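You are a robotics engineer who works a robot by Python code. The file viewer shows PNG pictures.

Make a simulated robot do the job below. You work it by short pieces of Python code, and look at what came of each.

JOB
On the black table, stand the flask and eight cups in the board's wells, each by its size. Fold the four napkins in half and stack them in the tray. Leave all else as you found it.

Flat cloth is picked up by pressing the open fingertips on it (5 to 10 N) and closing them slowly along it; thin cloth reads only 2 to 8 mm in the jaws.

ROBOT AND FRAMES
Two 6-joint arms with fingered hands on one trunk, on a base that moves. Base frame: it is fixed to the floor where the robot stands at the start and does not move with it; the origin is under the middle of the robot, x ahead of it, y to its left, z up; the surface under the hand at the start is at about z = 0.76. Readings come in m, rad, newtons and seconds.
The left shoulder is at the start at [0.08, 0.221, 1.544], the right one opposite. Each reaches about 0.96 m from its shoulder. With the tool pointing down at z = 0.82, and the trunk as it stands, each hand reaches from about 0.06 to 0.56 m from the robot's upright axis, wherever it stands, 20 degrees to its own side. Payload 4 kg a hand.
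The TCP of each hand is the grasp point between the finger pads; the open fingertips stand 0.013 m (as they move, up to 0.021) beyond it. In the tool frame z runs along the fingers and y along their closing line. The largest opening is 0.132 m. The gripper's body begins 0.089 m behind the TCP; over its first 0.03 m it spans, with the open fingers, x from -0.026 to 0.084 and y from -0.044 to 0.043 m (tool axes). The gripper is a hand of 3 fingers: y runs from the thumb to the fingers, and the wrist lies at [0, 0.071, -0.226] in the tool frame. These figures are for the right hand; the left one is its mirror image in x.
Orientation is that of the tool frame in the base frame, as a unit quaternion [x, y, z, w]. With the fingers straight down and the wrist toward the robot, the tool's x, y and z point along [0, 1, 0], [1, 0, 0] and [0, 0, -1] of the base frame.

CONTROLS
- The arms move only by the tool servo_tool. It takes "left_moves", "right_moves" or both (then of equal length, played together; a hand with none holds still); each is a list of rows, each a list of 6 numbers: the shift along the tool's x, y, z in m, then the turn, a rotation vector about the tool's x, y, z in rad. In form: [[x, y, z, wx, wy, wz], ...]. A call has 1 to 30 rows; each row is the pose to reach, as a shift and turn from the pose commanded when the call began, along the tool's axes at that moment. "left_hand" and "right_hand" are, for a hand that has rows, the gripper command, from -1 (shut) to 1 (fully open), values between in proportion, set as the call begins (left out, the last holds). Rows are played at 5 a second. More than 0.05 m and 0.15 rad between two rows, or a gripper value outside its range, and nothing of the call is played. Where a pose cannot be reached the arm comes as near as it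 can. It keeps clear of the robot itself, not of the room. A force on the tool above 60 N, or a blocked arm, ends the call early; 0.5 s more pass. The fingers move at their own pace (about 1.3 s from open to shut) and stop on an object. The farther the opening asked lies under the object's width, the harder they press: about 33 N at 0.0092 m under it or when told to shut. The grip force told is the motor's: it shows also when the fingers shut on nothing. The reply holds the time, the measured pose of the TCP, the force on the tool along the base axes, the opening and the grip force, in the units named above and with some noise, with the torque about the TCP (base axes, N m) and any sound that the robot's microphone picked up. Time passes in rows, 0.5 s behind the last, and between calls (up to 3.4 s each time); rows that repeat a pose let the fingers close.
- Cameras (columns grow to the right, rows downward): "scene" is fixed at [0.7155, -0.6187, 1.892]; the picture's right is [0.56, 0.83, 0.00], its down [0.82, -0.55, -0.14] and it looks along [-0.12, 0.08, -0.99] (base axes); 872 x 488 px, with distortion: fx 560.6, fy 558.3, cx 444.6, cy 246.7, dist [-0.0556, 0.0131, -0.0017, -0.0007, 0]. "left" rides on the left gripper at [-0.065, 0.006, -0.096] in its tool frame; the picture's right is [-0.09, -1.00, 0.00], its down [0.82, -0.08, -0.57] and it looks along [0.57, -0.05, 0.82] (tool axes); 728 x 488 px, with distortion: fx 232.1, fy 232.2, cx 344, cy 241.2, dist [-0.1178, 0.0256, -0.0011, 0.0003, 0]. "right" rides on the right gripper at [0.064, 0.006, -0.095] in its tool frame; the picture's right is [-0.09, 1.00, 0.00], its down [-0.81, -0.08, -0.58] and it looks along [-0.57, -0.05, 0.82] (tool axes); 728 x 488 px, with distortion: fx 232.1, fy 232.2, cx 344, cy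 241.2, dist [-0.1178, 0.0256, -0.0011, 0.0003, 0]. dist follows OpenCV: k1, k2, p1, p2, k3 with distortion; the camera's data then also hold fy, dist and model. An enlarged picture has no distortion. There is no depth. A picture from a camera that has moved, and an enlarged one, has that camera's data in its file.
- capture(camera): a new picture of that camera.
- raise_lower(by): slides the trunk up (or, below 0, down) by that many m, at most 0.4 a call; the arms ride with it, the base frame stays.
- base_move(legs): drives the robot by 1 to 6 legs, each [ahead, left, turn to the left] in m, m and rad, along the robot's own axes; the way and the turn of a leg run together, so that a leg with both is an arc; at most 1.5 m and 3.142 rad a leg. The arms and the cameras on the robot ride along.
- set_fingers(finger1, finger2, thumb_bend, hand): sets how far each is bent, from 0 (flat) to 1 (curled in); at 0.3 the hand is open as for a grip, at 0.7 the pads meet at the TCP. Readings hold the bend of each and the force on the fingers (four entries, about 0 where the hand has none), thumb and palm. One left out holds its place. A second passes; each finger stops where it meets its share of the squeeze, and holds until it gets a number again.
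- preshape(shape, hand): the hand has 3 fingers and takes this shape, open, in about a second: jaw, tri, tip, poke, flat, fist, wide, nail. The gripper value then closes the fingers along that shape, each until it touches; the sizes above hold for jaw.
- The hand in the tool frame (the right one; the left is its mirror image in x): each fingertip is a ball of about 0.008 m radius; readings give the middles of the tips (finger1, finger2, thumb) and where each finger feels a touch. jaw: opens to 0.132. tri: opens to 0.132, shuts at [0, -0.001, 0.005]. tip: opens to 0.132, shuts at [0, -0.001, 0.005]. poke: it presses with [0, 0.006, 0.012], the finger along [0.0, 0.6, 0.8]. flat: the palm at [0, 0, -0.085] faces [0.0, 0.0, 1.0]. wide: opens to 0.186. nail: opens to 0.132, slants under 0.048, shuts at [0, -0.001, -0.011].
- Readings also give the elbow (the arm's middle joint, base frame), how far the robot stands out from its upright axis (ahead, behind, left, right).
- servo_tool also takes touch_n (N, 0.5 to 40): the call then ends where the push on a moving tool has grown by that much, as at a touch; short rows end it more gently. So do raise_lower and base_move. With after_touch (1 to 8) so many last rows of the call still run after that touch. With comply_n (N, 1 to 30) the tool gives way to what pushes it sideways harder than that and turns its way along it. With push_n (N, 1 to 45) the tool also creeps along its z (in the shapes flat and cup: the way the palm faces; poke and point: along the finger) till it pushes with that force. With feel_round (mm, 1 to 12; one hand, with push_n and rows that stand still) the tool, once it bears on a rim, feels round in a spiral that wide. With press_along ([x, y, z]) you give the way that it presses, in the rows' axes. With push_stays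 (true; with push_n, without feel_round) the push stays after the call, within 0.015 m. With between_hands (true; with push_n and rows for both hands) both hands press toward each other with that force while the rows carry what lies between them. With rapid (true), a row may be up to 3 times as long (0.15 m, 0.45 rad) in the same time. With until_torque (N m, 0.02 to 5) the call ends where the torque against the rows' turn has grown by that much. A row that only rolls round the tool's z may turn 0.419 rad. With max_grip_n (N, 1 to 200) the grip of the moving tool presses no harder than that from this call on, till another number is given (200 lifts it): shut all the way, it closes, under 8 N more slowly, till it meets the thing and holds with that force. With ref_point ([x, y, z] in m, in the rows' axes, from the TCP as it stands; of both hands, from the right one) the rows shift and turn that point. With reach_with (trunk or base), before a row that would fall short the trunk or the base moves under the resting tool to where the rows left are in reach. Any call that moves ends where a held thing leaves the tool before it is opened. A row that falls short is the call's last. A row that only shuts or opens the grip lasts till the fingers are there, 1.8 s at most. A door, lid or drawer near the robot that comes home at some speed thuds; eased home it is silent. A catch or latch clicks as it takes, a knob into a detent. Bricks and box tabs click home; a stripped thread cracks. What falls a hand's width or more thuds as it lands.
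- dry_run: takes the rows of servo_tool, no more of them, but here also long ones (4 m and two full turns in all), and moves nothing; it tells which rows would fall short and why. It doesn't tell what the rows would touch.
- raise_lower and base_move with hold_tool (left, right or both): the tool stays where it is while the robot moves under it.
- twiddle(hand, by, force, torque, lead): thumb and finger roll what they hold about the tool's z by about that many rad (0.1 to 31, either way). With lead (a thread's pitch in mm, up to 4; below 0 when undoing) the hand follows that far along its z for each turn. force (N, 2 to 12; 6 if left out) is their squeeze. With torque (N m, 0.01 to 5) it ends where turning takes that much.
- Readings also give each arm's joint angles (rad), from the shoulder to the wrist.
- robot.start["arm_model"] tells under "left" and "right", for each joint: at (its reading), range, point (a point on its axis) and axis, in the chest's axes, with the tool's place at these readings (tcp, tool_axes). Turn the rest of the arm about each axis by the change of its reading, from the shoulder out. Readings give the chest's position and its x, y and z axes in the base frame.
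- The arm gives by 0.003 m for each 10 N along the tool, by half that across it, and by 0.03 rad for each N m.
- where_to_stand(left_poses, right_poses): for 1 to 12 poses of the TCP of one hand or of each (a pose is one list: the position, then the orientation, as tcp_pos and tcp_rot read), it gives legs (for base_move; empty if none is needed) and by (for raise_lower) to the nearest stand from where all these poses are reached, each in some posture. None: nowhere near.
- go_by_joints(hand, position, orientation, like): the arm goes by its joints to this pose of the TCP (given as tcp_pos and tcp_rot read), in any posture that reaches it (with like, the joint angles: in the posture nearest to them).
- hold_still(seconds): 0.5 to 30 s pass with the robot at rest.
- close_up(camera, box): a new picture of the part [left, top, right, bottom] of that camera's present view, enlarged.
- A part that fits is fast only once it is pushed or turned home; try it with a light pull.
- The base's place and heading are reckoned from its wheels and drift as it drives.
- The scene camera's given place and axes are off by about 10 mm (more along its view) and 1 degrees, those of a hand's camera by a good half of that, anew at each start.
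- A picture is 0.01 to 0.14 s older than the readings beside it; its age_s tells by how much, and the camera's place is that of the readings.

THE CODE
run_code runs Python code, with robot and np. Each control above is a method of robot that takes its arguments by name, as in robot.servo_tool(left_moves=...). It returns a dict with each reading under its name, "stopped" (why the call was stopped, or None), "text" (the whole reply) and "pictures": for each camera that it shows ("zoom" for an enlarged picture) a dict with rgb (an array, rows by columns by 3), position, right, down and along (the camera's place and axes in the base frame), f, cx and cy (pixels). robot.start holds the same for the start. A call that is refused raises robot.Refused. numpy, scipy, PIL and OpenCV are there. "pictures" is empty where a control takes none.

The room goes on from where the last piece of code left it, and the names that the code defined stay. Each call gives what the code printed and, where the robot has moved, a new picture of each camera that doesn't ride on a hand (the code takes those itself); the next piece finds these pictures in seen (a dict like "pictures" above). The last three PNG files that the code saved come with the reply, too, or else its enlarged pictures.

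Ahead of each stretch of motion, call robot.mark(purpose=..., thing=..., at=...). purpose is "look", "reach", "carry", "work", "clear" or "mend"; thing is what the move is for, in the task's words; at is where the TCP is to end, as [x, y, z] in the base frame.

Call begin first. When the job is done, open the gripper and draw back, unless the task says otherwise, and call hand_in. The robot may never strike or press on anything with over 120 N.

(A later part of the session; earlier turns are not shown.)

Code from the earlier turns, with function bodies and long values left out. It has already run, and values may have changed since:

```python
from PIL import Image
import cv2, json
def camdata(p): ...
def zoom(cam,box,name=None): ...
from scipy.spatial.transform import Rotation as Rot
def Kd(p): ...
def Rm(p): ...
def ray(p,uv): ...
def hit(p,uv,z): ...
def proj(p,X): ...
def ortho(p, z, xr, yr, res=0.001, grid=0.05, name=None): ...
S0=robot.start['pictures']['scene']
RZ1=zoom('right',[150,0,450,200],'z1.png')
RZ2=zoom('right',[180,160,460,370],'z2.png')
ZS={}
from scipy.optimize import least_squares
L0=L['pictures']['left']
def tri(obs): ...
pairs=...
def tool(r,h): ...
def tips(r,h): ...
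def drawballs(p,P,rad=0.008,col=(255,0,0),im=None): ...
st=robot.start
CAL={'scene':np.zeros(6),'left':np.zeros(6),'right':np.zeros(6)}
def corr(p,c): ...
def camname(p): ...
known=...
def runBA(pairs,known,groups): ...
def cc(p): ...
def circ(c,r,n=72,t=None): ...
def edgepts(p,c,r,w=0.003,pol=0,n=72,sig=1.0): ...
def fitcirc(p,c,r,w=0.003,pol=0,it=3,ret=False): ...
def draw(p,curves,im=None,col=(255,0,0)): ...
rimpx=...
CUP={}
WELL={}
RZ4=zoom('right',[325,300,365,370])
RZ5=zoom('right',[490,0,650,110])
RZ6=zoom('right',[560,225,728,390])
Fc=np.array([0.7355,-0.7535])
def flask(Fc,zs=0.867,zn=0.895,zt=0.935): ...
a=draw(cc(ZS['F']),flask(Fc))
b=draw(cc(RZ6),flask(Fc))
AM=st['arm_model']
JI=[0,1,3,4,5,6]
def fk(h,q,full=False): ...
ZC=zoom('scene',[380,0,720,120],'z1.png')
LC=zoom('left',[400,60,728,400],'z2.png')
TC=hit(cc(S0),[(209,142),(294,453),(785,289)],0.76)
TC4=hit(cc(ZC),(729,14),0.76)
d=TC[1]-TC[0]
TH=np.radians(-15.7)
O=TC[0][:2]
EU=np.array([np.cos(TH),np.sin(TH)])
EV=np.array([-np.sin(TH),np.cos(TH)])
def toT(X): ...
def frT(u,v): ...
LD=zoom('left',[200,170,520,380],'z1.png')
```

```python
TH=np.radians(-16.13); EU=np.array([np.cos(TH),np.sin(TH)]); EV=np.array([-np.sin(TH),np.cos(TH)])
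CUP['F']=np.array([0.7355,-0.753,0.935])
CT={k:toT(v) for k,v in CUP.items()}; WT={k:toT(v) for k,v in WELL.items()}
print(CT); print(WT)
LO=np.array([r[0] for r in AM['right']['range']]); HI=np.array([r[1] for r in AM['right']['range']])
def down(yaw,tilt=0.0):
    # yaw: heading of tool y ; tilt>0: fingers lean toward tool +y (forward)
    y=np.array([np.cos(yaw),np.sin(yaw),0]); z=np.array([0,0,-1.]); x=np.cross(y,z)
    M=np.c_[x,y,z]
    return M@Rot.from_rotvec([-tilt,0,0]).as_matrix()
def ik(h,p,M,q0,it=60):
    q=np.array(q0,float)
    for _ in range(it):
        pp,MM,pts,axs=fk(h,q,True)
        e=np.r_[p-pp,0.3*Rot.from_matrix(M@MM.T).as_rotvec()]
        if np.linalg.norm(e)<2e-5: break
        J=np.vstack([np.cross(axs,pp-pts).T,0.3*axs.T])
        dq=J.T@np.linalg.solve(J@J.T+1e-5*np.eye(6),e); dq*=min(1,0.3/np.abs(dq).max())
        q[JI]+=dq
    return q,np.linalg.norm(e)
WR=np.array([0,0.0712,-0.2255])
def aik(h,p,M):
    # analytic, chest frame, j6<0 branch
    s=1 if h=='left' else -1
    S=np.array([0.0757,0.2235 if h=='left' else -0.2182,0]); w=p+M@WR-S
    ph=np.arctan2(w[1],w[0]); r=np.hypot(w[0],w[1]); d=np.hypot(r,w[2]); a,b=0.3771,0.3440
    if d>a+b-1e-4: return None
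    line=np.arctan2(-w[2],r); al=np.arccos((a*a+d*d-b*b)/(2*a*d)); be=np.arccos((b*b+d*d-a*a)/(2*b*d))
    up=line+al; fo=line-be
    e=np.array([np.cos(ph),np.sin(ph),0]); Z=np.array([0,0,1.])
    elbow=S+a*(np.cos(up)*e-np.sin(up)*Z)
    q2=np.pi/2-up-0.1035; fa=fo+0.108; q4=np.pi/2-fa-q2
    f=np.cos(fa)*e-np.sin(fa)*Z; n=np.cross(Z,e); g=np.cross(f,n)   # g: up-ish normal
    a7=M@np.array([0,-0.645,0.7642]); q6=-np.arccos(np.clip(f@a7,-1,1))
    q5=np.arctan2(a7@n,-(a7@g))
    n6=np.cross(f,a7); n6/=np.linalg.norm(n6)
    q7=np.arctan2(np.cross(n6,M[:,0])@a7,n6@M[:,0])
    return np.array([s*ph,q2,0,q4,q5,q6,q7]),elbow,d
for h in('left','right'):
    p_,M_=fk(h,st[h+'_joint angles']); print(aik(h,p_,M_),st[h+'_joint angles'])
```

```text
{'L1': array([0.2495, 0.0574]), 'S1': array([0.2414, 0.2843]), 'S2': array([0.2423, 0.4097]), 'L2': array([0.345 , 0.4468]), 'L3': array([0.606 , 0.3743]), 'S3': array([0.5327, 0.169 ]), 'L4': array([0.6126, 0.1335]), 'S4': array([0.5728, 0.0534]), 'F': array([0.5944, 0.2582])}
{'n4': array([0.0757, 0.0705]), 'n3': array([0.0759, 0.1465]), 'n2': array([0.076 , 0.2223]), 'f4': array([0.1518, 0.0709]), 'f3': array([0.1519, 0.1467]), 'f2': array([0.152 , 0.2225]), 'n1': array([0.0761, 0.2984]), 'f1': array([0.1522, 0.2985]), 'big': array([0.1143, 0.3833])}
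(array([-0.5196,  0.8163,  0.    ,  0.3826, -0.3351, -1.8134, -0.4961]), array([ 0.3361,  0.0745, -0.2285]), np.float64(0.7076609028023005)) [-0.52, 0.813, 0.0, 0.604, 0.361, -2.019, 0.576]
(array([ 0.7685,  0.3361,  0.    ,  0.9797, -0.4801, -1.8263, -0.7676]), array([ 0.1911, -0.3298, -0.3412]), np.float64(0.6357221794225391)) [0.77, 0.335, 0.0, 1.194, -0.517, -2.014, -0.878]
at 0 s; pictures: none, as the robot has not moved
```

```python
def aik(h,p,M):
    s=1 if h=='left' else -1
    S=np.array([0.0757,0.2235 if h=='left' else -0.2182,0]); w=p+M@WR-S
    ph=np.arctan2(w[1],w[0]); r=np.hypot(w[0],w[1]); d=np.hypot(r,w[2]); a,b=0.3771,0.3440
    if d>a+b-1e-4: return None
    line=np.arctan2(-w[2],r); al=np.arccos((a*a+d*d-b*b)/(2*a*d)); be=np.arccos((b*b+d*d-a*a)/(2*b*d))
    up=line+al; fo=line-be
    e=np.array([np.cos(ph),np.sin(ph),0]); Z=np.array([0,0,1.])
    elbow=S+a*(np.cos(up)*e-np.sin(up)*Z)
    q2=np.pi/2-up-0.1035; fa=fo-0.108; q4=np.pi/2-fa-q2
    f=np.cos(fa)*e-np.sin(fa)*Z; n=np.cross(Z,e); g=np.cross(f,n)
    a7=M@np.array([0,-0.645,0.7642]); q6=-np.arccos(np.clip(f@a7,-1,1))
    q5=np.arctan2(a7@n,-(a7@g))
    n6=np.cross(f,a7); n6/=np.linalg.norm(n6)
    q7=np.arctan2(np.cross(n6,M[:,0])@a7,n6@M[:,0])
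    return np.array([s*ph,q2,0,q4,-s*q5,q6,-s*q7]),elbow,d,r
for h in('left','right'):
    p_,M_=fk(h,st[h+'_joint angles']); print(aik(h,p_,M_),st[h+'_joint angles'])
def Rz(a): return Rot.from_rotvec([0,0,a]).as_matrix()
def evalT(h,stand,uvz,yaw,tilt=0):
    u0,v0,hd,H=stand
    p=Rz(-hd)@(np.array(uvz)-[u0,v0,H]); M=Rz(-hd)@down(yaw,tilt)
    a=aik(h,p,M)
    if a is None: return -1,None
    q,el,d,r=a
    mg=np.minimum(q-LO,HI-q)[JI]
    return min(mg.min(),(0.721-d)*8,abs(q[5])-0.2,(r-0.08)*3),(q,Rz(hd)@el+[u0,v0,H],d,r)
yaws=np.radians(np.arange(-180,180,15))
def table(h,stand,pts):
    print('stand',stand); print('      '+' '.join('%4d'%y for y in np.degrees(yaws).round()))
    for k,uvz in pts.items():
        print('%5s '%k+' '.join(('%4d'%(100*m) if m>0 else '   .') for m in [evalT(h,stand,uvz,y)[0] for y in yaws]))
pts={k:[*v,0.81 if k!='F' else 0.86] for k,v in CT.items()}; pts.update({k:[*v,0.83 if k!='big' else 0.88] for k,v in WT.items()})
table('right',(-0.15,0.45,0,1.34),pts)
table('right',(-0.15,0.52,0,1.34),pts)
table('right',(-0.1,0.55,0,1.40),pts)
```

```text
(array([-0.5196,  0.8163,  0.    ,  0.5986,  0.3617, -2.0165,  0.5743]), array([ 0.3361,  0.0745, -0.2285]), np.float64(0.7076609028023005), np.float64(0.632084619422537)) [-0.52, 0.813, 0.0, 0.604, 0.361, -2.019, 0.576]
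(array([ 0.7685,  0.3361,  0.    ,  1.1957, -0.518 , -2.0162, -0.8775]), array([ 0.1911, -0.3298, -0.3412]), np.float64(0.6357221794225391), np.float64(0.500778000490587)) [0.77, 0.335, 0.0, 1.194, -0.517, -2.014, -0.878]
stand (-0.15, 0.45, 0, 1.34)
      -180 -165 -150 -135 -120 -105  -90  -75  -60  -45  -30  -15    0   15   30   45   60   75   90  105  120  135  150  165
   L1   45   52   41   25    9    .    .    .    .    .    .    .    .    .    .    .    5   21   38   53   50   22    .   15
   S1    8    .   32   39   43   32   15    .    .    .    .    .    .    .    .    .    .    .    .   11   28   44   40   38
   S2   47   17    .   20   48   52   39   22    6    .    .    .    .    .    .    .    .    .    .    .    7   24   40   51
   L2   41   11    .   23   51   57   42   27   12    .    .    .    .    .    .    .    .    .    .    3   18   33   48   62
   L3   17    .   18   12    2    .    .    .    .    .    .    .    .    .    .    .    .    .    .    .    .    .    7   15
   S3    .   32   62   61   49   36   23   10    .    .    .    .    .    .    .    .    7   20   33   46   58   68   39    6
   L4    7   17   10    .    .    .    .    .    .    .    .    .    .    .    .    .    .    .    .    .    0   10   18    4
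   S4   24   30   21   10    .    .    .    .    .    .    .    .    .    .    .    .    .    .    .   11   22   31   22    .
    F    .   14   45   41   30   17    3    .    .    .    .    .    .    .    .    .    .    .    .   12   26   38   47   23
   n4   17   21   12    .    .    .    .    .    .    .    .    .    .    .    .    0   17   20   17   14   13    .   13   15
   n3    8   10   13   14    .    .    .    .    .    .    .    .    .    .    .    .    .   13   13   10    8    7    .    7
   n2    .    1    5    8   11    8    .    .    .    .    .    .    .    .    .    .    .    .    .   12   10    7    3    0
   f4   25   29   27   10    .    .    .    .    .    .    .    .    .    .    .    .    5   22   30   26   24    8    .   23
   f3   17   19   22   25    9    .    .    .    .    .    .    .    .    .    .    .    .    4   22   23   20   17   10    0
   f2    .   14   16   18   22   12    .    .    .    .    .    .    .    .    .    .    .    .    0   18   21   18   15   14
   n1    7    4    4    6    8   10   13    6    .    .    .    .    .    .    .    .    .    .    .    .    3   13   11    9
   f1   16    .   15   17   19   23   17    .    .    .    .    .    .    .    .    .    .    .    .    .   13   23   20   17
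  big    7    5    3    0    4    7   10   13    .    .    .    .    .    .    .    .    .    .    .    .    .    .   10   10
stand (-0.15, 0.52, 0, 1.34)
      -180 -165 -150 -135 -120 -105  -90  -75  -60  -45  -30  -15    0   15   30   45   60   75   90  105  120  135  150  165
   L1   59   49   34   18    2    .    .    .    .    .    .    .    .    .    .    1   17   33   48   61   33    3    1   32
   S1    .   27   38   41   35   18    1    .    .    .    .    .    .    .    .    .    .    .    8   25   42   40   37   13
   S2   28    .   11   41   44   43   26   10    .    .    .    .    .    .    .    .    .    .    .    1   18   34   46   42
   L2   25    .    9   39   61   47   32   16    1    .    .    .    .    .    .    .    .    .    .    8   24   39   54   54
   L3    1    8   24   16    6    .    .    .    .    .    .    .    .    .    .    .    .    .    .    .    .    8   18   25
   S3   14   46   59   48   35   22    9    .    .    .    .    .    .    .    .    .    5   17   31   44   55   57   26    .
   L4   11    5    .    .    .    .    .    .    .    .    .    .    .    .    .    .    .    .    .    .    .    4   10    .
   S4   19   12    2    .    .    .    .    .    .    .    .    .    .    .    .    .    .    .    .    .   10   17    9    1
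    F    .   27   46   36   24   10    .    .    .    .    .    .    .    .    .    .    .    .    3   17   30   41   42   10
   n4   30   19    2    .    .    .    .    .    .    .    .    .    .    .    .   12   30   28   25   23    .   14   24   26
   n3   17   20   14    .    .    .    .    .    .    .    .    .    .    .    .    .   16   19   16   14   13    .   13   14
   n2    8   10   12   15    .    .    .    .    .    .    .    .    .    .    .    .    .   11   13   10    8    7    .    6
   f4   37   33   16    0    .    .    .    .    .    .    .    .    .    .    .    1   18   34   37   34   17    .   20   34
   f3   25   28   28   11    .    .    .    .    .    .    .    .    .    .    .    .    4   21   29   26   23   11    .   23
   f2   17   18   21   25   10    .    .    .    .    .    .    .    .    .    .    .    .    3   20   23   19   17   13    .
   n1    .    1    5    8   10   11    .    .    .    .    .    .    .    .    .    .    .    .    .   12   10    8    4    0
   f1    .   14   16   18   21   14    .    .    .    .    .    .    .    .    .    .    .    .    .   16   21   18   16   14
  big    .    .    .    .    0    3    6    .    .    .    .    .    .    .    .    .    .    .    .    .    .    7    3    1
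stand (-0.1, 0.55, 0, 1.4)
      -180 -165 -150 -135 -120 -105  -90  -75  -60  -45  -30  -15    0   15   30   45   60   75   90  105  120  135  150  165
   L1   70   54   37   21    6    .    .    .    .    .    .    .    .    .    6   21   37   54   71   55   22    .   22   55
   S1   15   38   42   46   40   22    6    .    .    .    .    .    .    .    .    .    .   11   28   46   45   40   37    0
   S2   31    .   24   41   45   50   35   18    3    .    .    .    .    .    .    .    .    .    0   16   32   51   46   42
   L2   28    .   17   50   73   57   40   24    8    .    .    .    .    .    .    .    .    .    4   19   35   52   68   60
   L3    .   16   36   28   18    6    .    .    .    .    .    .    .    .    .    .    .    .    .    0   12   23   32   35
   S3   26   60   59   49   37   24   12    1    .    .    .    .    .    .    .    3   14   26   39   51   61   54   20    .
   L4   15    9    0    .    .    .    .    .    .    .    .    .    .    .    .    .    .    .    .    .    3   11   16    .
   S4   18   11    0    .    .    .    .    .    .    .    .    .    .    .    .    .    .    .    .    4   13   20    0   14
    F    2   36   57   47   35   22    9    .    .    .    .    .    .    .    .    .    .    8   21   34   46   56   39    5
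   n4   37   19    3    .    .    .    .    .    .    .    .    .    .    6   23   40   45   42   40    2   10   40   43   42
   n3   32   26    9    .    .    .    .    .    .    .    .    .    .    .   13   30   31   25   21   18    .   19   22   26
   n2    9   15   21    7    .    .    .    .    .    .    .    .    .    .    .   12   19   13    8    3    0    .    1    4
   f4   52   35   18    2    .    .    .    .    .    .    .    .    .    .    9   26   43   52   49   33    .   14   47   50
   f3   39   43   27   10    .    .    .    .    .    .    .    .    .    .    .   14   31   42   38   34   24    .   32   35
   f2   21   26   31   26    9    .    .    .    .    .    .    .    .    .    .    .   13   30   30   24   20   17    .   18
   n1    .    .    .    5   10    3    .    .    .    .    .    .    .    .    .    .    .    9    8    2    .    .    .    .
   f1    9   11   16   21   26   15    0    .    .    .    .    .    .    .    .    .    .    6   22   24   19   14   10    2
  big    1    .    .    2    7   12   14    3    .    .    .    .    .    .    .    .    .    .    .    .    8   13   10    5
at 0 s; pictures: none, as the robot has not moved
```

```python
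HD=-TH
yaws=np.radians(np.arange(30,181,15))
s1=(*toT([0.0043,-0.0027]),HD,1.40)
table('right',s1,{k:pts[k] for k in ['S2','L2','S1','L1','f1','n1','n2','f2','f4']})
table('right',(*s1[:3],1.37),{k:pts[k] for k in ['S2','L2','S1','L1','f1','n1','n2','f2','f4']})
res=[]
yy=np.radians(np.arange(60,166,7.5))
for u0 in (-0.24,-0.21,-0.18,-0.15,-0.12):
  best=[]
  for v0 in (0.40,0.43,0.46,0.49,0.52,0.55,0.58):
    for H in (1.28,1.31,1.34,1.37,1.40,1.43):
        m=[]
        for k in ['L3','L4','S3','S4','F','n3','f3','n4','f4','big']:
            p=np.array(pts[k]); up=p+[0,0,0.07]
            m.append(max(min(evalT('right',(u0,v0,HD,H),p,y)[0],evalT('right',(u0,v0,HD,H),up,y)[0]) for y in yy))
        best.append((round(min(m),3),v0,H,np.round(m,2).tolist()))
  best.sort(reverse=True); print(u0); [print('  ',b) for b in best[:3]]
```

```text
stand (np.float64(-0.3164402752790318), np.float64(0.7757937404457989), np.float64(0.2815216083466853), 1.4)
        30   45   60   75   90  105  120  135  150  165  180
   S2    .    6   20   35   50   66   68   38    3    4   38
   L2    9   16   26   38   52   67   81   55   22    .   22
   S1   13   25   39   54   69   73   43    9    .   34   65
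   L1    .    .    .    .    .    1    5    5    2    .    .
   f1    2   16   32   48   63   59   29    .   10   43   71
   n1    5   20   36   53   67   46   14    .   28   58   59
   n2   16   31   47   62   61   31    .    8   40   51   49
   f2   14   28   44   59   73   46   14    .   25   56   64
   f4    7   20   32   43   52   30    .   15   50   47   37
stand (np.float64(-0.3164402752790318), np.float64(0.7757937404457989), np.float64(0.2815216083466853), 1.37)
        30   45   60   75   90  105  120  135  150  165  180
   S2    .    .   13   28   44   59   63   35    2    3   35
   L2    .    7   18   31   45   60   74   51   20    .   19
   S1    6   18   32   47   62   68   39    7    .   31   61
   L1    .    .    .    .    5   13   12    2   14    7    .
   f1    .   10   25   41   56   55   27    .    9   39   64
   n1    .   14   30   46   60   43   12    .   25   54   55
   n2    9   25   40   55   57   29    .    6   37   51   49
   f2    7   22   37   52   66   43   13    .   23   52   62
   f4   18   31   44   55   58   27    .   13   46   50   48
-0.24
   (np.float64(-0.051), 0.43, 1.31, [0.04, 0.06, 0.57, 0.2, 0.33, -0.05, 0.08, 0.04, 0.15, -0.04])
   (np.float64(-0.069), 0.46, 1.31, [0.08, 0.03, 0.54, 0.15, 0.34, -0.02, 0.11, 0.08, 0.18, -0.07])
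   (np.float64(-0.114), 0.43, 1.28, [0.13, 0.15, 0.55, 0.29, 0.4, -0.11, 0.03, -0.04, 0.09, -0.1])
-0.21
   (np.float64(0.025), 0.43, 1.37, [0.05, 0.07, 0.55, 0.2, 0.37, 0.06, 0.16, 0.13, 0.23, 0.02])
   (np.float64(0.005), 0.46, 1.37, [0.09, 0.04, 0.54, 0.14, 0.38, 0.08, 0.19, 0.17, 0.27, 0.01])
   (np.float64(-0.034), 0.43, 1.34, [0.15, 0.16, 0.6, 0.31, 0.46, -0.01, 0.09, 0.06, 0.16, -0.03])
-0.18
   (np.float64(0.074), 0.4, 1.4, [0.07, 0.18, 0.63, 0.32, 0.45, 0.08, 0.17, 0.15, 0.23, 0.09])
   (np.float64(0.056), 0.43, 1.4, [0.13, 0.16, 0.63, 0.28, 0.48, 0.11, 0.19, 0.17, 0.26, 0.06])
   (np.float64(0.029), 0.46, 1.4, [0.18, 0.12, 0.58, 0.22, 0.45, 0.12, 0.22, 0.21, 0.3, 0.03])
-0.15
   (np.float64(0.104), 0.43, 1.43, [0.19, 0.21, 0.65, 0.33, 0.52, 0.16, 0.23, 0.22, 0.3, 0.1])
   (np.float64(0.101), 0.4, 1.43, [0.14, 0.23, 0.68, 0.38, 0.54, 0.1, 0.22, 0.19, 0.27, 0.14])
   (np.float64(0.073), 0.46, 1.43, [0.24, 0.18, 0.62, 0.27, 0.54, 0.18, 0.26, 0.25, 0.34, 0.07])
-0.12
   (np.float64(0.071), 0.43, 1.43, [0.38, 0.37, 0.7, 0.47, 0.63, 0.07, 0.2, 0.18, 0.27, 0.07])
   (np.float64(0.055), 0.4, 1.43, [0.32, 0.39, 0.69, 0.51, 0.67, 0.05, 0.19, 0.14, 0.24, 0.08])
   (np.float64(0.042), 0.46, 1.43, [0.42, 0.35, 0.71, 0.41, 0.66, 0.11, 0.23, 0.22, 0.31, 0.04])
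at 0 s; pictures: none, as the robot has not moved
```

```python
from scipy.spatial.transform import Slerp
LAST=st
CMD={h:tool(st,h) for h in('left','right')}
for h in CMD: CMD[h]=(CMD[h][0],down(0))
def dense(start,wps,blend):
    Pp=[start[0]]+[np.array(w[0],float) for w in wps]
    Ms=[start[1]]+[w[1] for w in wps]
    seg=[max(np.linalg.norm(Pp[i+1]-Pp[i]),1e-4) for i in range(len(wps))]
    S=np.r_[0,np.cumsum(seg)]; s=np.linspace(0,S[-1],600)
    X=np.c_[[np.interp(s,S,[p[k] for p in Pp]) for k in range(3)]].T
    for i in range(1,len(Pp)-1):
        b=min(blend,seg[i-1]*0.5,seg[i]*0.5); m=np.abs(s-S[i])<b
        if b<=0: continue
        a=Pp[i]+(Pp[i-1]-Pp[i])/seg[i-1]*b; c=Pp[i]+(Pp[i+1]-Pp[i])/seg[i]*b
        t=((s[m]-S[i]+b)/(2*b))[:,None]; X[m]=(1-t)**2*a+2*t*(1-t)*Pp[i]+t*t*c
    keys=[i for i,M in enumerate(Ms) if M is not None]
    Rr=Slerp(S[keys],Rot.from_matrix([Ms[i] for i in keys]))(np.clip(s,0,S[keys[-1]]))
    return X,Rr
def cost(X,Rr,v,w):
    dp=np.linalg.norm(np.diff(X,axis=0),axis=1); dr=(Rr[:-1].inv()*Rr[1:]).magnitude()
    return np.r_[0,np.cumsum(np.maximum(np.maximum(dp/v,dr/w),1e-9))]
def profile(N,ramp=2.0):
    t=np.arange(N)+0.5; sp=np.minimum(1,np.minimum(t,N-t)/ramp+0.1); return np.cumsum(sp)/sp.sum(),sp.sum()
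def plan(W,v=0.044,w=0.13,blend=0.05,nmin=1):
    D={h:dense(CMD[h],W[h],blend) for h in W}; Cc={h:cost(*D[h],v,w) for h in W}
    need=max(c[-1] for c in Cc.values()); N=nmin
    while profile(N)[1]<need: N+=1
    out={}
    for h in W:
        X,Rr=D[h]; f=profile(N)[0]*Cc[h][-1]; idx=np.clip(np.interp(f,Cc[h],np.arange(len(X))),0,len(X)-1)
        out[h]=[(np.array([np.interp(i,np.arange(len(X)),X[:,k]) for k in range(3)]),Rr[int(round(i))].as_matrix()) for i in idx]
    return out
def rows(h,poses):
    p0,M0=CMD[h]
    return [[*map(float,M0.T@(p-p0)),*map(float,Rot.from_matrix(M0.T@M).as_rotvec())] for p,M in poses]
def chest(r=None):
    r=r or LAST; return np.array(r['chest position']),np.array(r['chest axes']).T
def check(PL,dz=0,verbose=True):
    cp,Cx=chest(); cp=cp+[0,0,dz]; ok=True
    for h in PL:
        Q=[];D=[];E=[]
        for p,M in PL[h]:
            a=aik(h,Cx.T@(p-cp),Cx.T@M)
            if a is None: print(h,'OUT OF REACH',p); ok=False; continue
            Q.append(a[0]);D.append(a[2]);E.append(Cx@a[1]+cp)
        if not Q: continue
        Q=np.array(Q); mg=np.minimum(Q-LO,HI-Q)[:,JI].min(0); dq=np.abs(np.diff(Q,axis=0)).max() if len(Q)>1 else 0
        if verbose: print(h,'rows',len(PL[h]),'margins',mg.round(2),'dmax %.3f'%max(D),'dq %.2f'%dq,'elbow zmin %.2f'%min(e[2] for e in E))
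        if mg.min()<-0.015 or dq>0.8: ok=False
    return ok
def dry(PL):
    r=robot.dry_run(**{h+'_moves':rows(h,PL[h]) for h in PL}); return r['text']
def brief(r,hs=('left','right')):
    s='t=%.1f stop=%s chest z %.3f'%(r['clock'],r['stopped'],r['chest position'][2])
    for h in hs:
        p,M=tool(r,h); e=p-CMD[h][0]; er=Rot.from_matrix(M@CMD[h][1].T).as_rotvec()
        s+='\n %s p=%s err(mm)=%s rot=%s F=%s gap=%.4f grip=%.1f'%(h,p,(e*1000).round(1),er.round(3),r[h+'_wrist_force'],r[h+'_finger_gap'],r[h+'_gripper_force'])
    print(s)
    extra=[l for l in r['text'].split('\n') if not l.startswith(('left_','right_','clock','trunk travel','robot x','stands out','chest '))]
    if extra: print('  >>',' | '.join(extra))
def G(gap): return float(np.clip(gap/0.066-1,-1,1))
def run(PL,grip=None,quiet=False,**kw):
    global LAST
    a={h+'_moves':rows(h,PL[h]) for h in PL}
    for h,g in (grip or {}).items(): a[h+'_hand']=g
    r=robot.servo_tool(**a,**kw); LAST=r
    for h in PL:
        CMD[h]=PL[h][-1]
        if r['stopped'] or 'push_n' in kw: CMD[h]=(tool(r,h)[0],PL[h][-1][1])
    if not quiet: brief(r,list(PL))
    return r
def trunk(by,**kw):
    global LAST
    z0=LAST['chest position'][2]; r=robot.raise_lower(by=by,**kw); LAST=r
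    for h in CMD:
        if kw.get('hold_tool') not in (h,'both'): CMD[h]=(CMD[h][0]+[0,0,r['chest position'][2]-z0],CMD[h][1])
    brief(r); return r
def yT(d): return np.radians(d)+TH
def mark(purpose,thing,at): robot.mark(purpose=purpose,thing=thing,at=[round(float(x),4) for x in at])
PL=plan({'right':[([*CUP['S2'][:2],0.935],down(yT(100)))],'left':[([0.40,0.07,1.02],down(0,np.radians(35)))]})
print(check(PL)); print(dry(PL))
```

```text
right rows 13 margins [1.11 1.27 1.05 2.16 0.01 1.05] dmax 0.638 dq 0.10 elbow zmin 1.18
left rows 13 margins [ 1.32  0.93  0.44  2.5  -0.18  2.36] dmax 0.702 dq 0.24 elbow zmin 1.17
False
left hand would fall short: row 1, 2, 3, 4, 5, 6, 7, 8, 9, 10, 11, 12, 13 (row 1: joint 5 at its end (1 is at the shoulder); short by 0.007 m and 0.017 rad; another posture of the arm reaches the last pose; with reach_with the robot looks for a place from which the rows are in reach)
left fingertips at the last pose, as now bent (base frame): [[0.462, 0.059, 1.06], [0.462, 0.083, 1.06], [0.339, 0.071, 0.975]]
right fingertips at the last pose, as now bent (base frame): [[0.434, -0.434, 0.931], [0.458, -0.436, 0.931], [0.43, -0.583, 0.932]]
at 0 s; pictures: scene
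```

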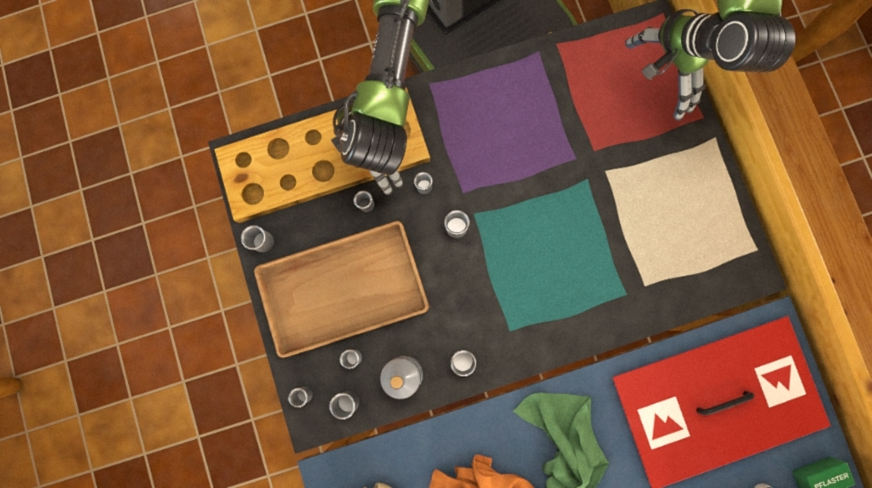

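```python
PL=plan({'right':[([*CUP['S2'][:2],0.935],down(yT(100)))],'left':[([0.50,0.08,1.01],down(0,np.radians(50)))]})
ok=check(PL); t=dry(PL); print(ok,t)
if ok and 'short' not in t:
    mark('reach','small cup',[*CUP['S2'][:2],0.935])
    r=run(PL,grip={'right':G(0.058),'left':G(0.05)})
    print(r['right_fingertips'],r['left_fingertips'])
    SHOTS=[]
    def shot(h,name=None):
        r=robot.capture(camera=h); p=r['pictures'][h]; p['cam']=h; p['r']=LAST; SHOTS.append(p)
        if name: Image.fromarray(p['rgb']).save(name)
        return p
    R1=shot('right','r.png'); L1=shot('left','l.png')
```

```text
right rows 13 margins [1.11 1.27 1.05 2.16 0.01 1.05] dmax 0.638 dq 0.10 elbow zmin 1.18
left rows 13 margins [ 1.35  1.01  0.62  2.51 -0.09  2.4 ] dmax 0.702 dq 0.23 elbow zmin 1.17
False left hand would fall short: row 1, 2, 3, 4, 5, 6, 7, 8, 9, 10, 11, 12, 13 (row 1: joint 5 at its end (1 is at the shoulder); short by 0.005 m and 0.017 rad; another posture of the arm reaches the last pose; with reach_with the robot looks for a place from which the rows are in reach)
left fingertips at the last pose, as now bent (base frame): [[0.55, 0.069, 1.065], [0.55, 0.093, 1.065], [0.453, 0.081, 0.951]]
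right fingertips at the last pose, as now bent (base frame): [[0.434, -0.434, 0.931], [0.458, -0.436, 0.931], [0.43, -0.583, 0.932]]
at 0 s; pictures: scene
```

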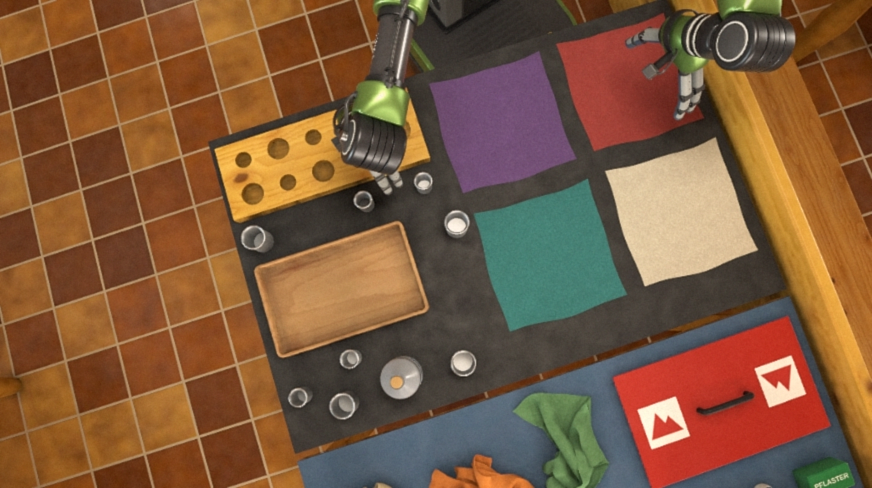

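```python
def jdense(h,targets,n=200):
    cp,Cx=chest(); Q=[aik(h,Cx.T@(p-cp),Cx.T@M)[0] for p,M in [CMD[h]]+targets]
    ends=[CMD[h]]+targets; W=[]
    def F(q): p,M=fk(h,q); return Cx@p+cp,Cx@M
    for i in range(len(targets)):
        e0=ends[i][0]-F(Q[i])[0]; e1=np.array(ends[i+1][0])-F(Q[i+1])[0]
        for t in np.linspace(0,1,13)[1:]:
            p,M=F(Q[i]*(1-t)+Q[i+1]*t); W.append((p+e0*(1-t)+e1*t,M if t<1 else ends[i+1][1]))
    return W
PL=plan({'right':[([*CUP['S2'][:2],0.935],down(yT(100)))],'left':jdense('left',[(np.array([0.53,0.10,0.99]),down(0,np.radians(50)))])})
ok=check(PL); t=dry(PL); print(ok,t); print(np.array([p for p,M in PL['left']]))
```

```text
right rows 13 margins [1.11 1.27 1.05 2.16 0.01 1.05] dmax 0.638 dq 0.10 elbow zmin 1.18
left rows 13 margins [1.35 1.06 0.55 2.52 0.03 2.45] dmax 0.709 dq 0.12 elbow zmin 1.17
True every row is in reach
left fingertips at the last pose, as now bent (base frame): [[0.58, 0.089, 1.045], [0.58, 0.113, 1.045], [0.483, 0.101, 0.931]]
right fingertips at the last pose, as now bent (base frame): [[0.434, -0.434, 0.931], [0.458, -0.436, 0.931], [0.43, -0.583, 0.932]]
[[ 0.5628 -0.0901  0.9905]
 [ 0.5689 -0.0785  0.9751]
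 [ 0.5741 -0.0639  0.96  ]
 [ 0.5773 -0.0481  0.9483]
 [ 0.5784 -0.0314  0.9401]
 [ 0.5775 -0.0139  0.9356]
 [ 0.5745  0.0042  0.9349]
 [ 0.5695  0.0227  0.9379]
 [ 0.5626  0.0416  0.9448]
 [ 0.5538  0.0606  0.9556]
 [ 0.5433  0.0794  0.9701]
 [ 0.5339  0.0941  0.9841]
 [ 0.53    0.1     0.99  ]]
at 0 s; pictures: scene
```

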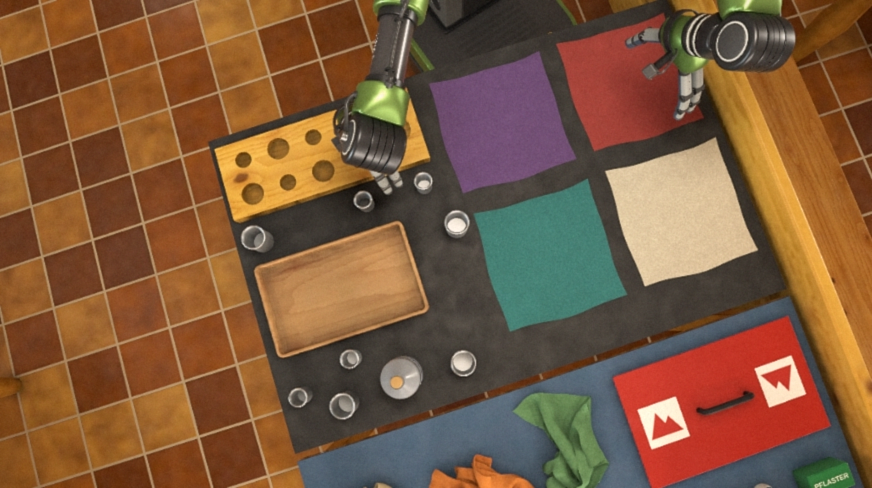

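```python
PL=plan({'right':[([*CUP['S2'][:2],0.935],down(yT(100)))],'left':jdense('left',[(np.array([0.53,0.06,1.0]),down(0,np.radians(50)))])})
ok=check(PL)
SHOTS=[]
def shot(h,name=None):
    r=robot.capture(camera=h); p=r['pictures'][h]; p['cam']=h; p['r']=LAST; SHOTS.append(p)
    if name: Image.fromarray(p['rgb']).save(name)
    return p
if ok:
    mark('reach','small cup',[*CUP['S2'][:2],0.935])
    r=run(PL,grip={'right':G(0.058),'left':G(0.05)})
    print(r['right_fingertips'],r['left_fingertips'])
    R1=shot('right','r.png'); L1=shot('left','l.png')
```

```text
right rows 13 margins [1.11 1.27 1.05 2.16 0.01 1.05] dmax 0.638 dq 0.10 elbow zmin 1.18
left rows 13 margins [1.35 1.1  0.54 2.52 0.03 2.44] dmax 0.709 dq 0.12 elbow zmin 1.17
t=4.0 stop=None chest z 1.544
 right p=[ 0.4384 -0.5087  0.9362] err(mm)=[-1.   0.9  1.2] rot=[0.    0.002 0.001] F=[0.3, 1.2, 2.1] gap=0.0576 grip=0.1
 left p=[0.528  0.061  1.0012] err(mm)=[-2.   1.   1.2] rot=[-0.001  0.001 -0.001] F=[-0.7, -1.0, -0.3] gap=0.0498 grip=0.0
  >> left joints allow a turn about the tool's z of: [3.665, -2.269] | right joints allow a turn about the tool's z of: [1.047, -0.873]
[[0.0115, 0.0362, 0.0054], [-0.0118, 0.0363, 0.0047], [-0.0001, -0.0377, 0.0038]] [[-0.0115, 0.0327, 0.0051], [0.012, 0.0327, 0.0058], [0.0002, -0.0345, 0.0033]]
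at 4 s; pictures: scene, r.png, l.png
```

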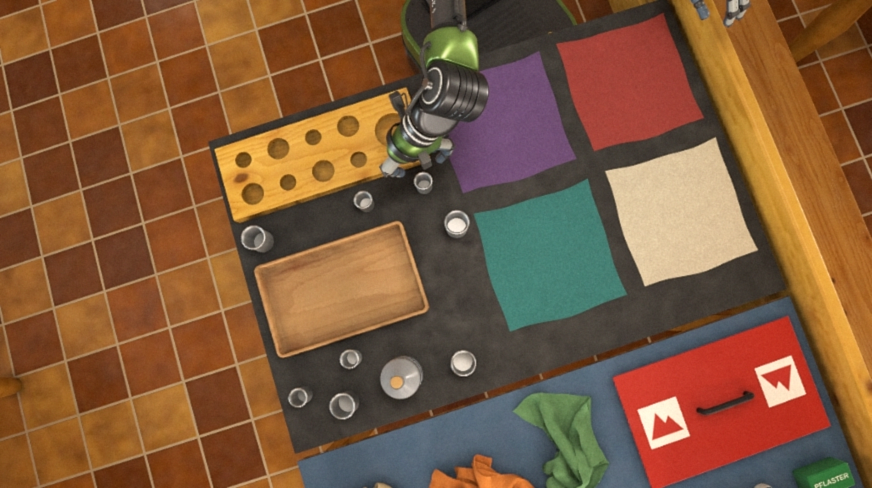

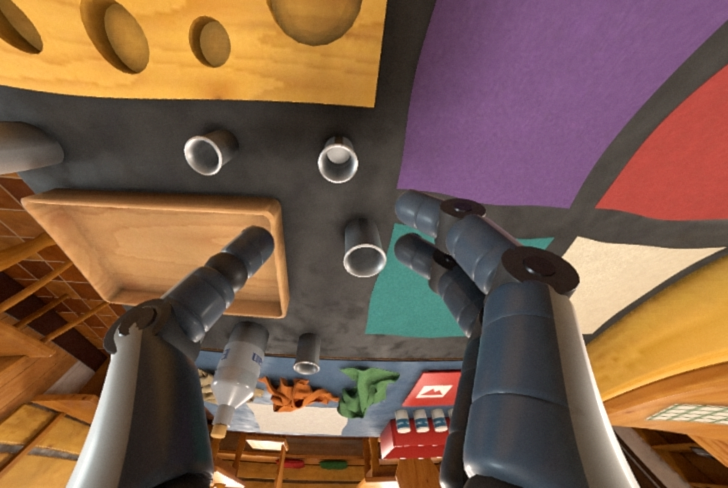

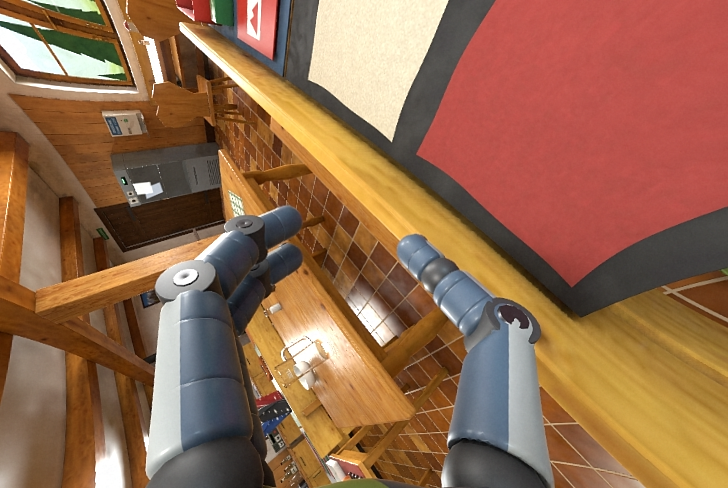

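```python
SZ={'scene':(872,488),'left':(728,488),'right':(728,488)}
RW={'n1':.0232,'n3':.0232,'f2':.0232,'f4':.0232,'n2':.0172,'n4':.0172,'f1':.0172,'f3':.0172,'big':.0372}
def cur(cam):
    if cam=='scene': p=dict(S0)
    else: p=robot.capture(camera=cam)['pictures'][cam]
    p['cam']=cam; return p
def zoomat(cam,pv,X,margin=1.5,minw=30):
    uv=proj(cc(pv),X); lo=uv.min(0); hi=uv.max(0); W,H=SZ[cam]
    if lo[0]<0 or lo[1]<0 or hi[0]>W or hi[1]>H: return None
    c=(lo+hi)/2; hw=np.maximum((hi-lo)/2*margin,minw/2)
    box=[int(max(0,c[0]-hw[0])),int(max(0,c[1]-hw[1])),int(min(W,c[0]+hw[0]+1)),int(min(H,c[1]+hw[1]+1))]
    z=zoom(cam,box); z['cam']=cam; return z
def meas(cam,pv,c,r,pol,w=0.004,margin=1.5):
    z=zoomat(cam,pv,circ(c,r,24),margin)
    if z is None: return None
    p=cc(z); c2,r2,q,uv=fitcirc(p,c,r,w,pol,it=3,ret=True)
    im=draw(p,[circ(c2,r2)])
    return dict(p=z,uv=proj(p,c2),c=c2,r=r2,q=q,im=im)
def sheet(ims,name,n=3,size=(480,320)):
    ims=[cv2.resize(i,size,interpolation=cv2.INTER_AREA) for i in ims]
    while len(ims)%n: ims.append(ims[0]*0)
    Image.fromarray(np.vstack([np.hstack(ims[i:i+n]) for i in range(0,len(ims),n)])).save(name)
def obj(k):
    return (WELL[k],RW[k],1) if k in WELL else (CUP[k],0.0237 if k[0]=='L' else 0.0177,-1)
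OBS={}
def look(cam,keys,name='t.png',store=True,w=0.004):
    pv=cur(cam); ims=[]; out={}
    for k in keys:
        c,r,pol=obj(k); m=meas(cam,pv,c,r,pol,w)
        if m is None: print(k,'not in view'); continue
        print(k,m['c'],'d(mm)',((m['c']-c)*1000)[:2].round(1),'dia %.4f q %.2f'%(2*m['r'],m['q'])); ims.append(m['im']); out[k]=m
        if store and m['q']>0.6: OBS.setdefault(k,[]).append((m['p'],m['uv']))
    if ims and name: sheet(ims,name)
    return out
# earlier views
for k in ['n4','n3','n2','f4','f3','f2']:
    c,r,q=fitcirc(cc(RZ2),WELL[k],RW[k],0.002,1); OBS.setdefault(k,[]).append((RZ2,proj(cc(RZ2),c)))
for k in ['n1','f1','big']: OBS.setdefault(k,[]).append((RZ1,proj(cc(RZ1),WELL[k])))
for k in rimpx: OBS.setdefault(k,[]).append((ZS[k],proj(cc(ZS[k]),CUP[k])))
for k,p in (('S2',RZ1),('S1',RZ2),('L1',RZ4),('L2',RZ5)):
    c,r,pol=obj(k); c,r,q=fitcirc(cc(p),c,r,0.003,-1); print(k,c,2*r,q); OBS[k].append((p,proj(cc(p),c)))
look('right',['f1','f2','S2','S1','L2','L3'],'z1.png'); look('scene',['n1','f1','n2','f2','n3','f3','n4','f4'],'z2.png');
```

```text
S2 [ 0.4391 -0.5099  0.8124] 0.035834041861593655 0.8611111111111112
S1 [ 0.4031 -0.6298  0.8124] 0.036010924474497726 0.9861111111111112
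L1 [ 0.3471 -0.8493  0.8247] 0.047877752865017595 0.9722222222222222
L2 [ 0.5475 -0.5037  0.8247] 0.04746953618054475 1.0
f1 [ 0.3217 -0.5925  0.7922] d(mm) [-0.2 -1.1] dia 0.0349 q 1.00
f2 not in view
S2 [ 0.4391 -0.5105  0.8124] d(mm) [-0.3 -0.9] dia 0.0357 q 0.76
S1 [ 0.4031 -0.6309  0.8124] d(mm) [-0.6 -1. ] dia 0.0359 q 1.00
L2 [ 0.5477 -0.5041  0.8247] d(mm) [-0.7 -1.6] dia 0.0475 q 1.00
L3 [ 0.7778 -0.6469  0.8247] d(mm) [-1.1 -2.2] dia 0.0479 q 0.90
n1 [ 0.2486 -0.5702  0.7922] d(mm) [-0.2  0.2] dia 0.0466 q 1.00
f1 [ 0.3218 -0.5911  0.7922] d(mm) [-0.1  0.3] dia 0.0348 q 1.00
n2 [ 0.2276 -0.6432  0.7922] d(mm) [0.1 0.2] dia 0.0348 q 1.00
f2 [ 0.3007 -0.6641  0.7922] d(mm) [0.1 0.2] dia 0.0467 q 0.94
n3 [ 0.2066 -0.7163  0.7922] d(mm) [ 0.2 -0. ] dia 0.0466 q 1.00
f3 [ 0.2798 -0.7371  0.7922] d(mm) [0.3 0. ] dia 0.0347 q 1.00
n4 [ 0.1855 -0.7893  0.7922] d(mm) [ 0.4 -0.1] dia 0.0348 q 1.00
f4 [ 0.2587 -0.8102  0.7922] d(mm) [ 0.4 -0.3] dia 0.0467 q 0.99
at 4 s; pictures: z1.png, z2.png
```

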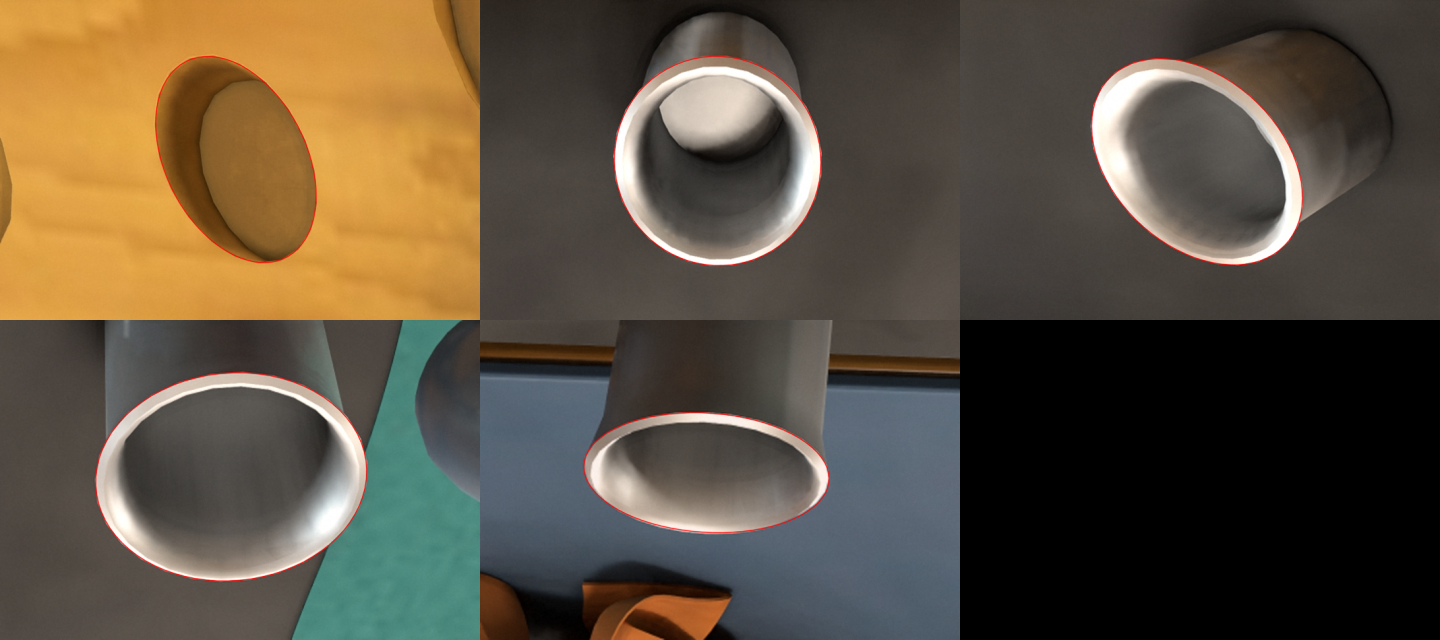

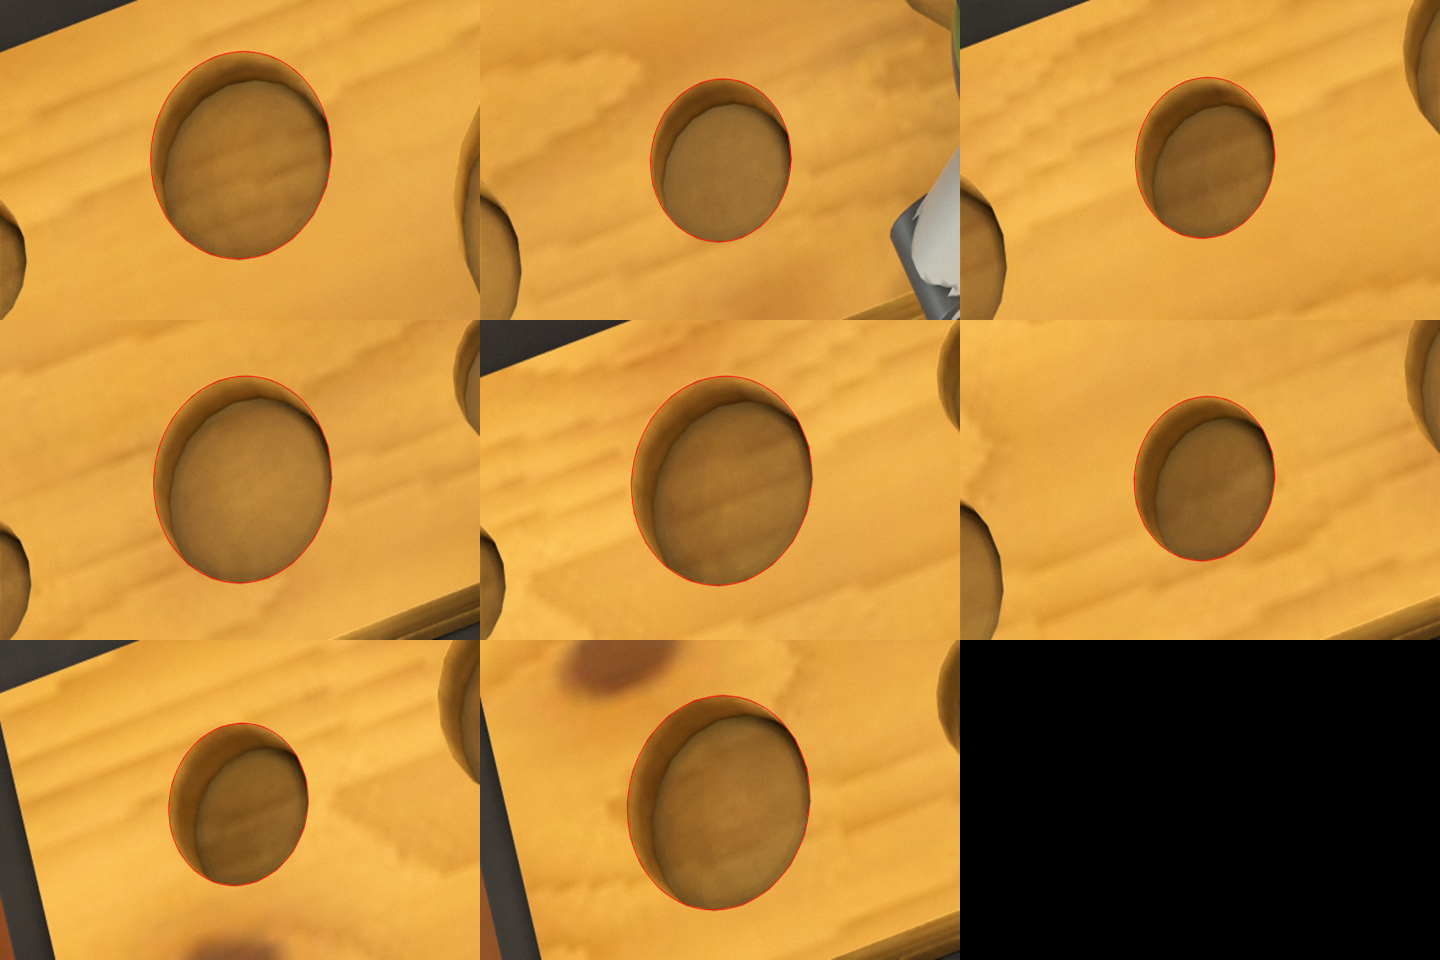

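```python
def corner(p,uv,win=4):
    g=cv2.cvtColor(p['rgb'],cv2.COLOR_RGB2GRAY).astype(np.float32)
    c=np.array([[uv]],np.float32); cv2.cornerSubPix(g,c,(win,win),(-1,-1),(3,40,0.01)); return c[0,0]
EXTRA={k:list(v) for k,v in pairs.items() if '_' in k or k[0]=='b'}
for k,uv in (('red_c',(417,155)),('red_d',(573,287)),('cream_b',(392,142)),('cream_c',(308,79))): EXTRA[k].append((L1,corner(L1,uv)))
for k,uv in (('bC',(374,107)),('red_a',(597,208)),('pur_a',(569,208)),('cream_a',(577,236)),('teal_a',(553,238))): EXTRA[k].append((R1,uv))
EXTRA['pur_c']=[(S0,(463,192.5)),(R1,(398,188))]; EXTRA['teal_b']=[(S0,(510,330.5)),(R1,(366,333))]
def runBA2():
    pr={**EXTRA,**{k:v for k,v in OBS.items() if len(v)>1}}; names=list(pr)
    gof={k:('nap' if '_' in k else 'board' if (k in WELL or k[0]=='b') else k[0]) for k in names}; gn=sorted(set(gof.values()))
    X0=np.array([tri([(cc(p),uv) for p,uv in pr[k]])[0] for k in names])
    x0=np.r_[CAL['scene'],CAL['left'],CAL['right'],[0.79]*len(gn),X0.ravel()]
    def un(x): return {'scene':x[:6],'left':x[6:12],'right':x[12:18]},dict(zip(gn,x[18:18+len(gn)])),dict(zip(names,x[18+len(gn):].reshape(-1,3)))
    def res(x):
        C,Gz,Pp=un(x); r=[C['scene']/np.r_[.008,.008,.015,[.012]*3]]
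        for h in('left','right'): r.append(C[h]/np.r_[[.005]*3,[.007]*3])
        for k in names:
            for p,uv in pr[k]:
                cn=camname(p); d=np.linalg.norm(Pp[k]-p['position'])
                s=p['f']*(0.0003 if cn=='scene' else 0.0005)/d
                if k in EXTRA: s=np.hypot(s,0.8)
                r.append((proj(corr(p,C[cn]),Pp[k])-uv)/s)
            r.append([(Pp[k][2]-Gz[gof[k]])/0.0005])
        for p,uv,X in known:
            d=np.linalg.norm(X-p['position']); r.append((proj(corr(p,C[camname(p)]),X)-uv)/(p['f']*0.002/d))
        return np.concatenate(r)
    s=least_squares(res,x0,loss='soft_l1'); cov=np.linalg.inv(s.jac.T@s.jac)
    C,Gz,Pp=un(s.x); sC,sG,sP=un(np.sqrt(np.diag(cov)))
    print('cost',s.cost,len(s.fun)); print(C); print(sC); print(Gz,sG); CAL.update(C)
    for k in Pp:
        if k in WELL: WELL[k]=np.r_[Pp[k][:2],Gz['board']]
        if k in CUP: CUP[k]=np.r_[Pp[k][:2],Gz[k[0]]]
    for k in OBS:
        if len(OBS[k])==1:
            p,uv=OBS[k][0]; (WELL if k in WELL else CUP)[k]=hit(cc(p),uv,Gz['board'] if k in WELL else Gz[k[0]])
    return Gz,Pp,sP
GZ,PP,sP=runBA2()
print(WELL); print(CUP); print(sP['f1'],sP['S2'])
FZ=zoom('right',[190,310,290,445],'z1.png'); FZ['cam']='right'
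Fc=np.array([0.7345,-0.754])
Image.fromarray(draw(cc(FZ),flask(Fc))).save('z1.png')
```

```text
cost 17.70628676889995 206
{'scene': array([ 0.0004, -0.0059, -0.0061, -0.0057, -0.0194,  0.0074]), 'left': array([-0.0025, -0.0045, -0.0022,  0.0006,  0.003 ,  0.0102]), 'right': array([ 0.0053, -0.0024,  0.0097, -0.0026, -0.0007,  0.0079])}
{'scene': array([0.0037, 0.0041, 0.0023, 0.0036, 0.0032, 0.0021]), 'left': array([0.0014, 0.0011, 0.0011, 0.0036, 0.0044, 0.0029]), 'right': array([0.0006, 0.0007, 0.0008, 0.0017, 0.0024, 0.0023])}
{'L': np.float64(0.8238894818504692), 'S': np.float64(0.8111830860234578), 'board': np.float64(0.7916977910274134), 'nap': np.float64(0.7624647309964739)} {'L': np.float64(0.0012371649632169012), 'S': np.float64(0.001345804740892436), 'board': np.float64(0.0013812416524694457), 'nap': np.float64(0.0013191870181474578)}
{'n4': array([ 0.1865, -0.7901,  0.7917]), 'n3': array([ 0.2075, -0.7171,  0.7917]), 'n2': array([ 0.2285, -0.6441,  0.7917]), 'f4': array([ 0.2595, -0.811 ,  0.7917]), 'f3': array([ 0.2806, -0.738 ,  0.7917]), 'f2': array([ 0.3015, -0.665 ,  0.7917]), 'n1': array([ 0.2494, -0.571 ,  0.7917]), 'f1': array([ 0.3225, -0.592 ,  0.7917]), 'big': array([ 0.3094, -0.4999,  0.7917])}
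{'L1': array([ 0.3487, -0.8511,  0.8239]), 'S1': array([ 0.404 , -0.6308,  0.8112]), 'S2': array([ 0.4397, -0.5101,  0.8112]), 'L2': array([ 0.5488, -0.5033,  0.8239]), 'L3': array([ 0.7798, -0.6457,  0.8239]), 'S3': array([ 0.652 , -0.8229,  0.8112]), 'L4': array([ 0.7191, -0.8794,  0.8239]), 'S4': array([ 0.6585, -0.9454,  0.8112]), 'F': array([ 0.7355, -0.753 ,  0.935 ])}
[0.0004 0.0005 0.0014] [0.0003 0.0003 0.0013]
at 4 s; pictures: z1.png
```

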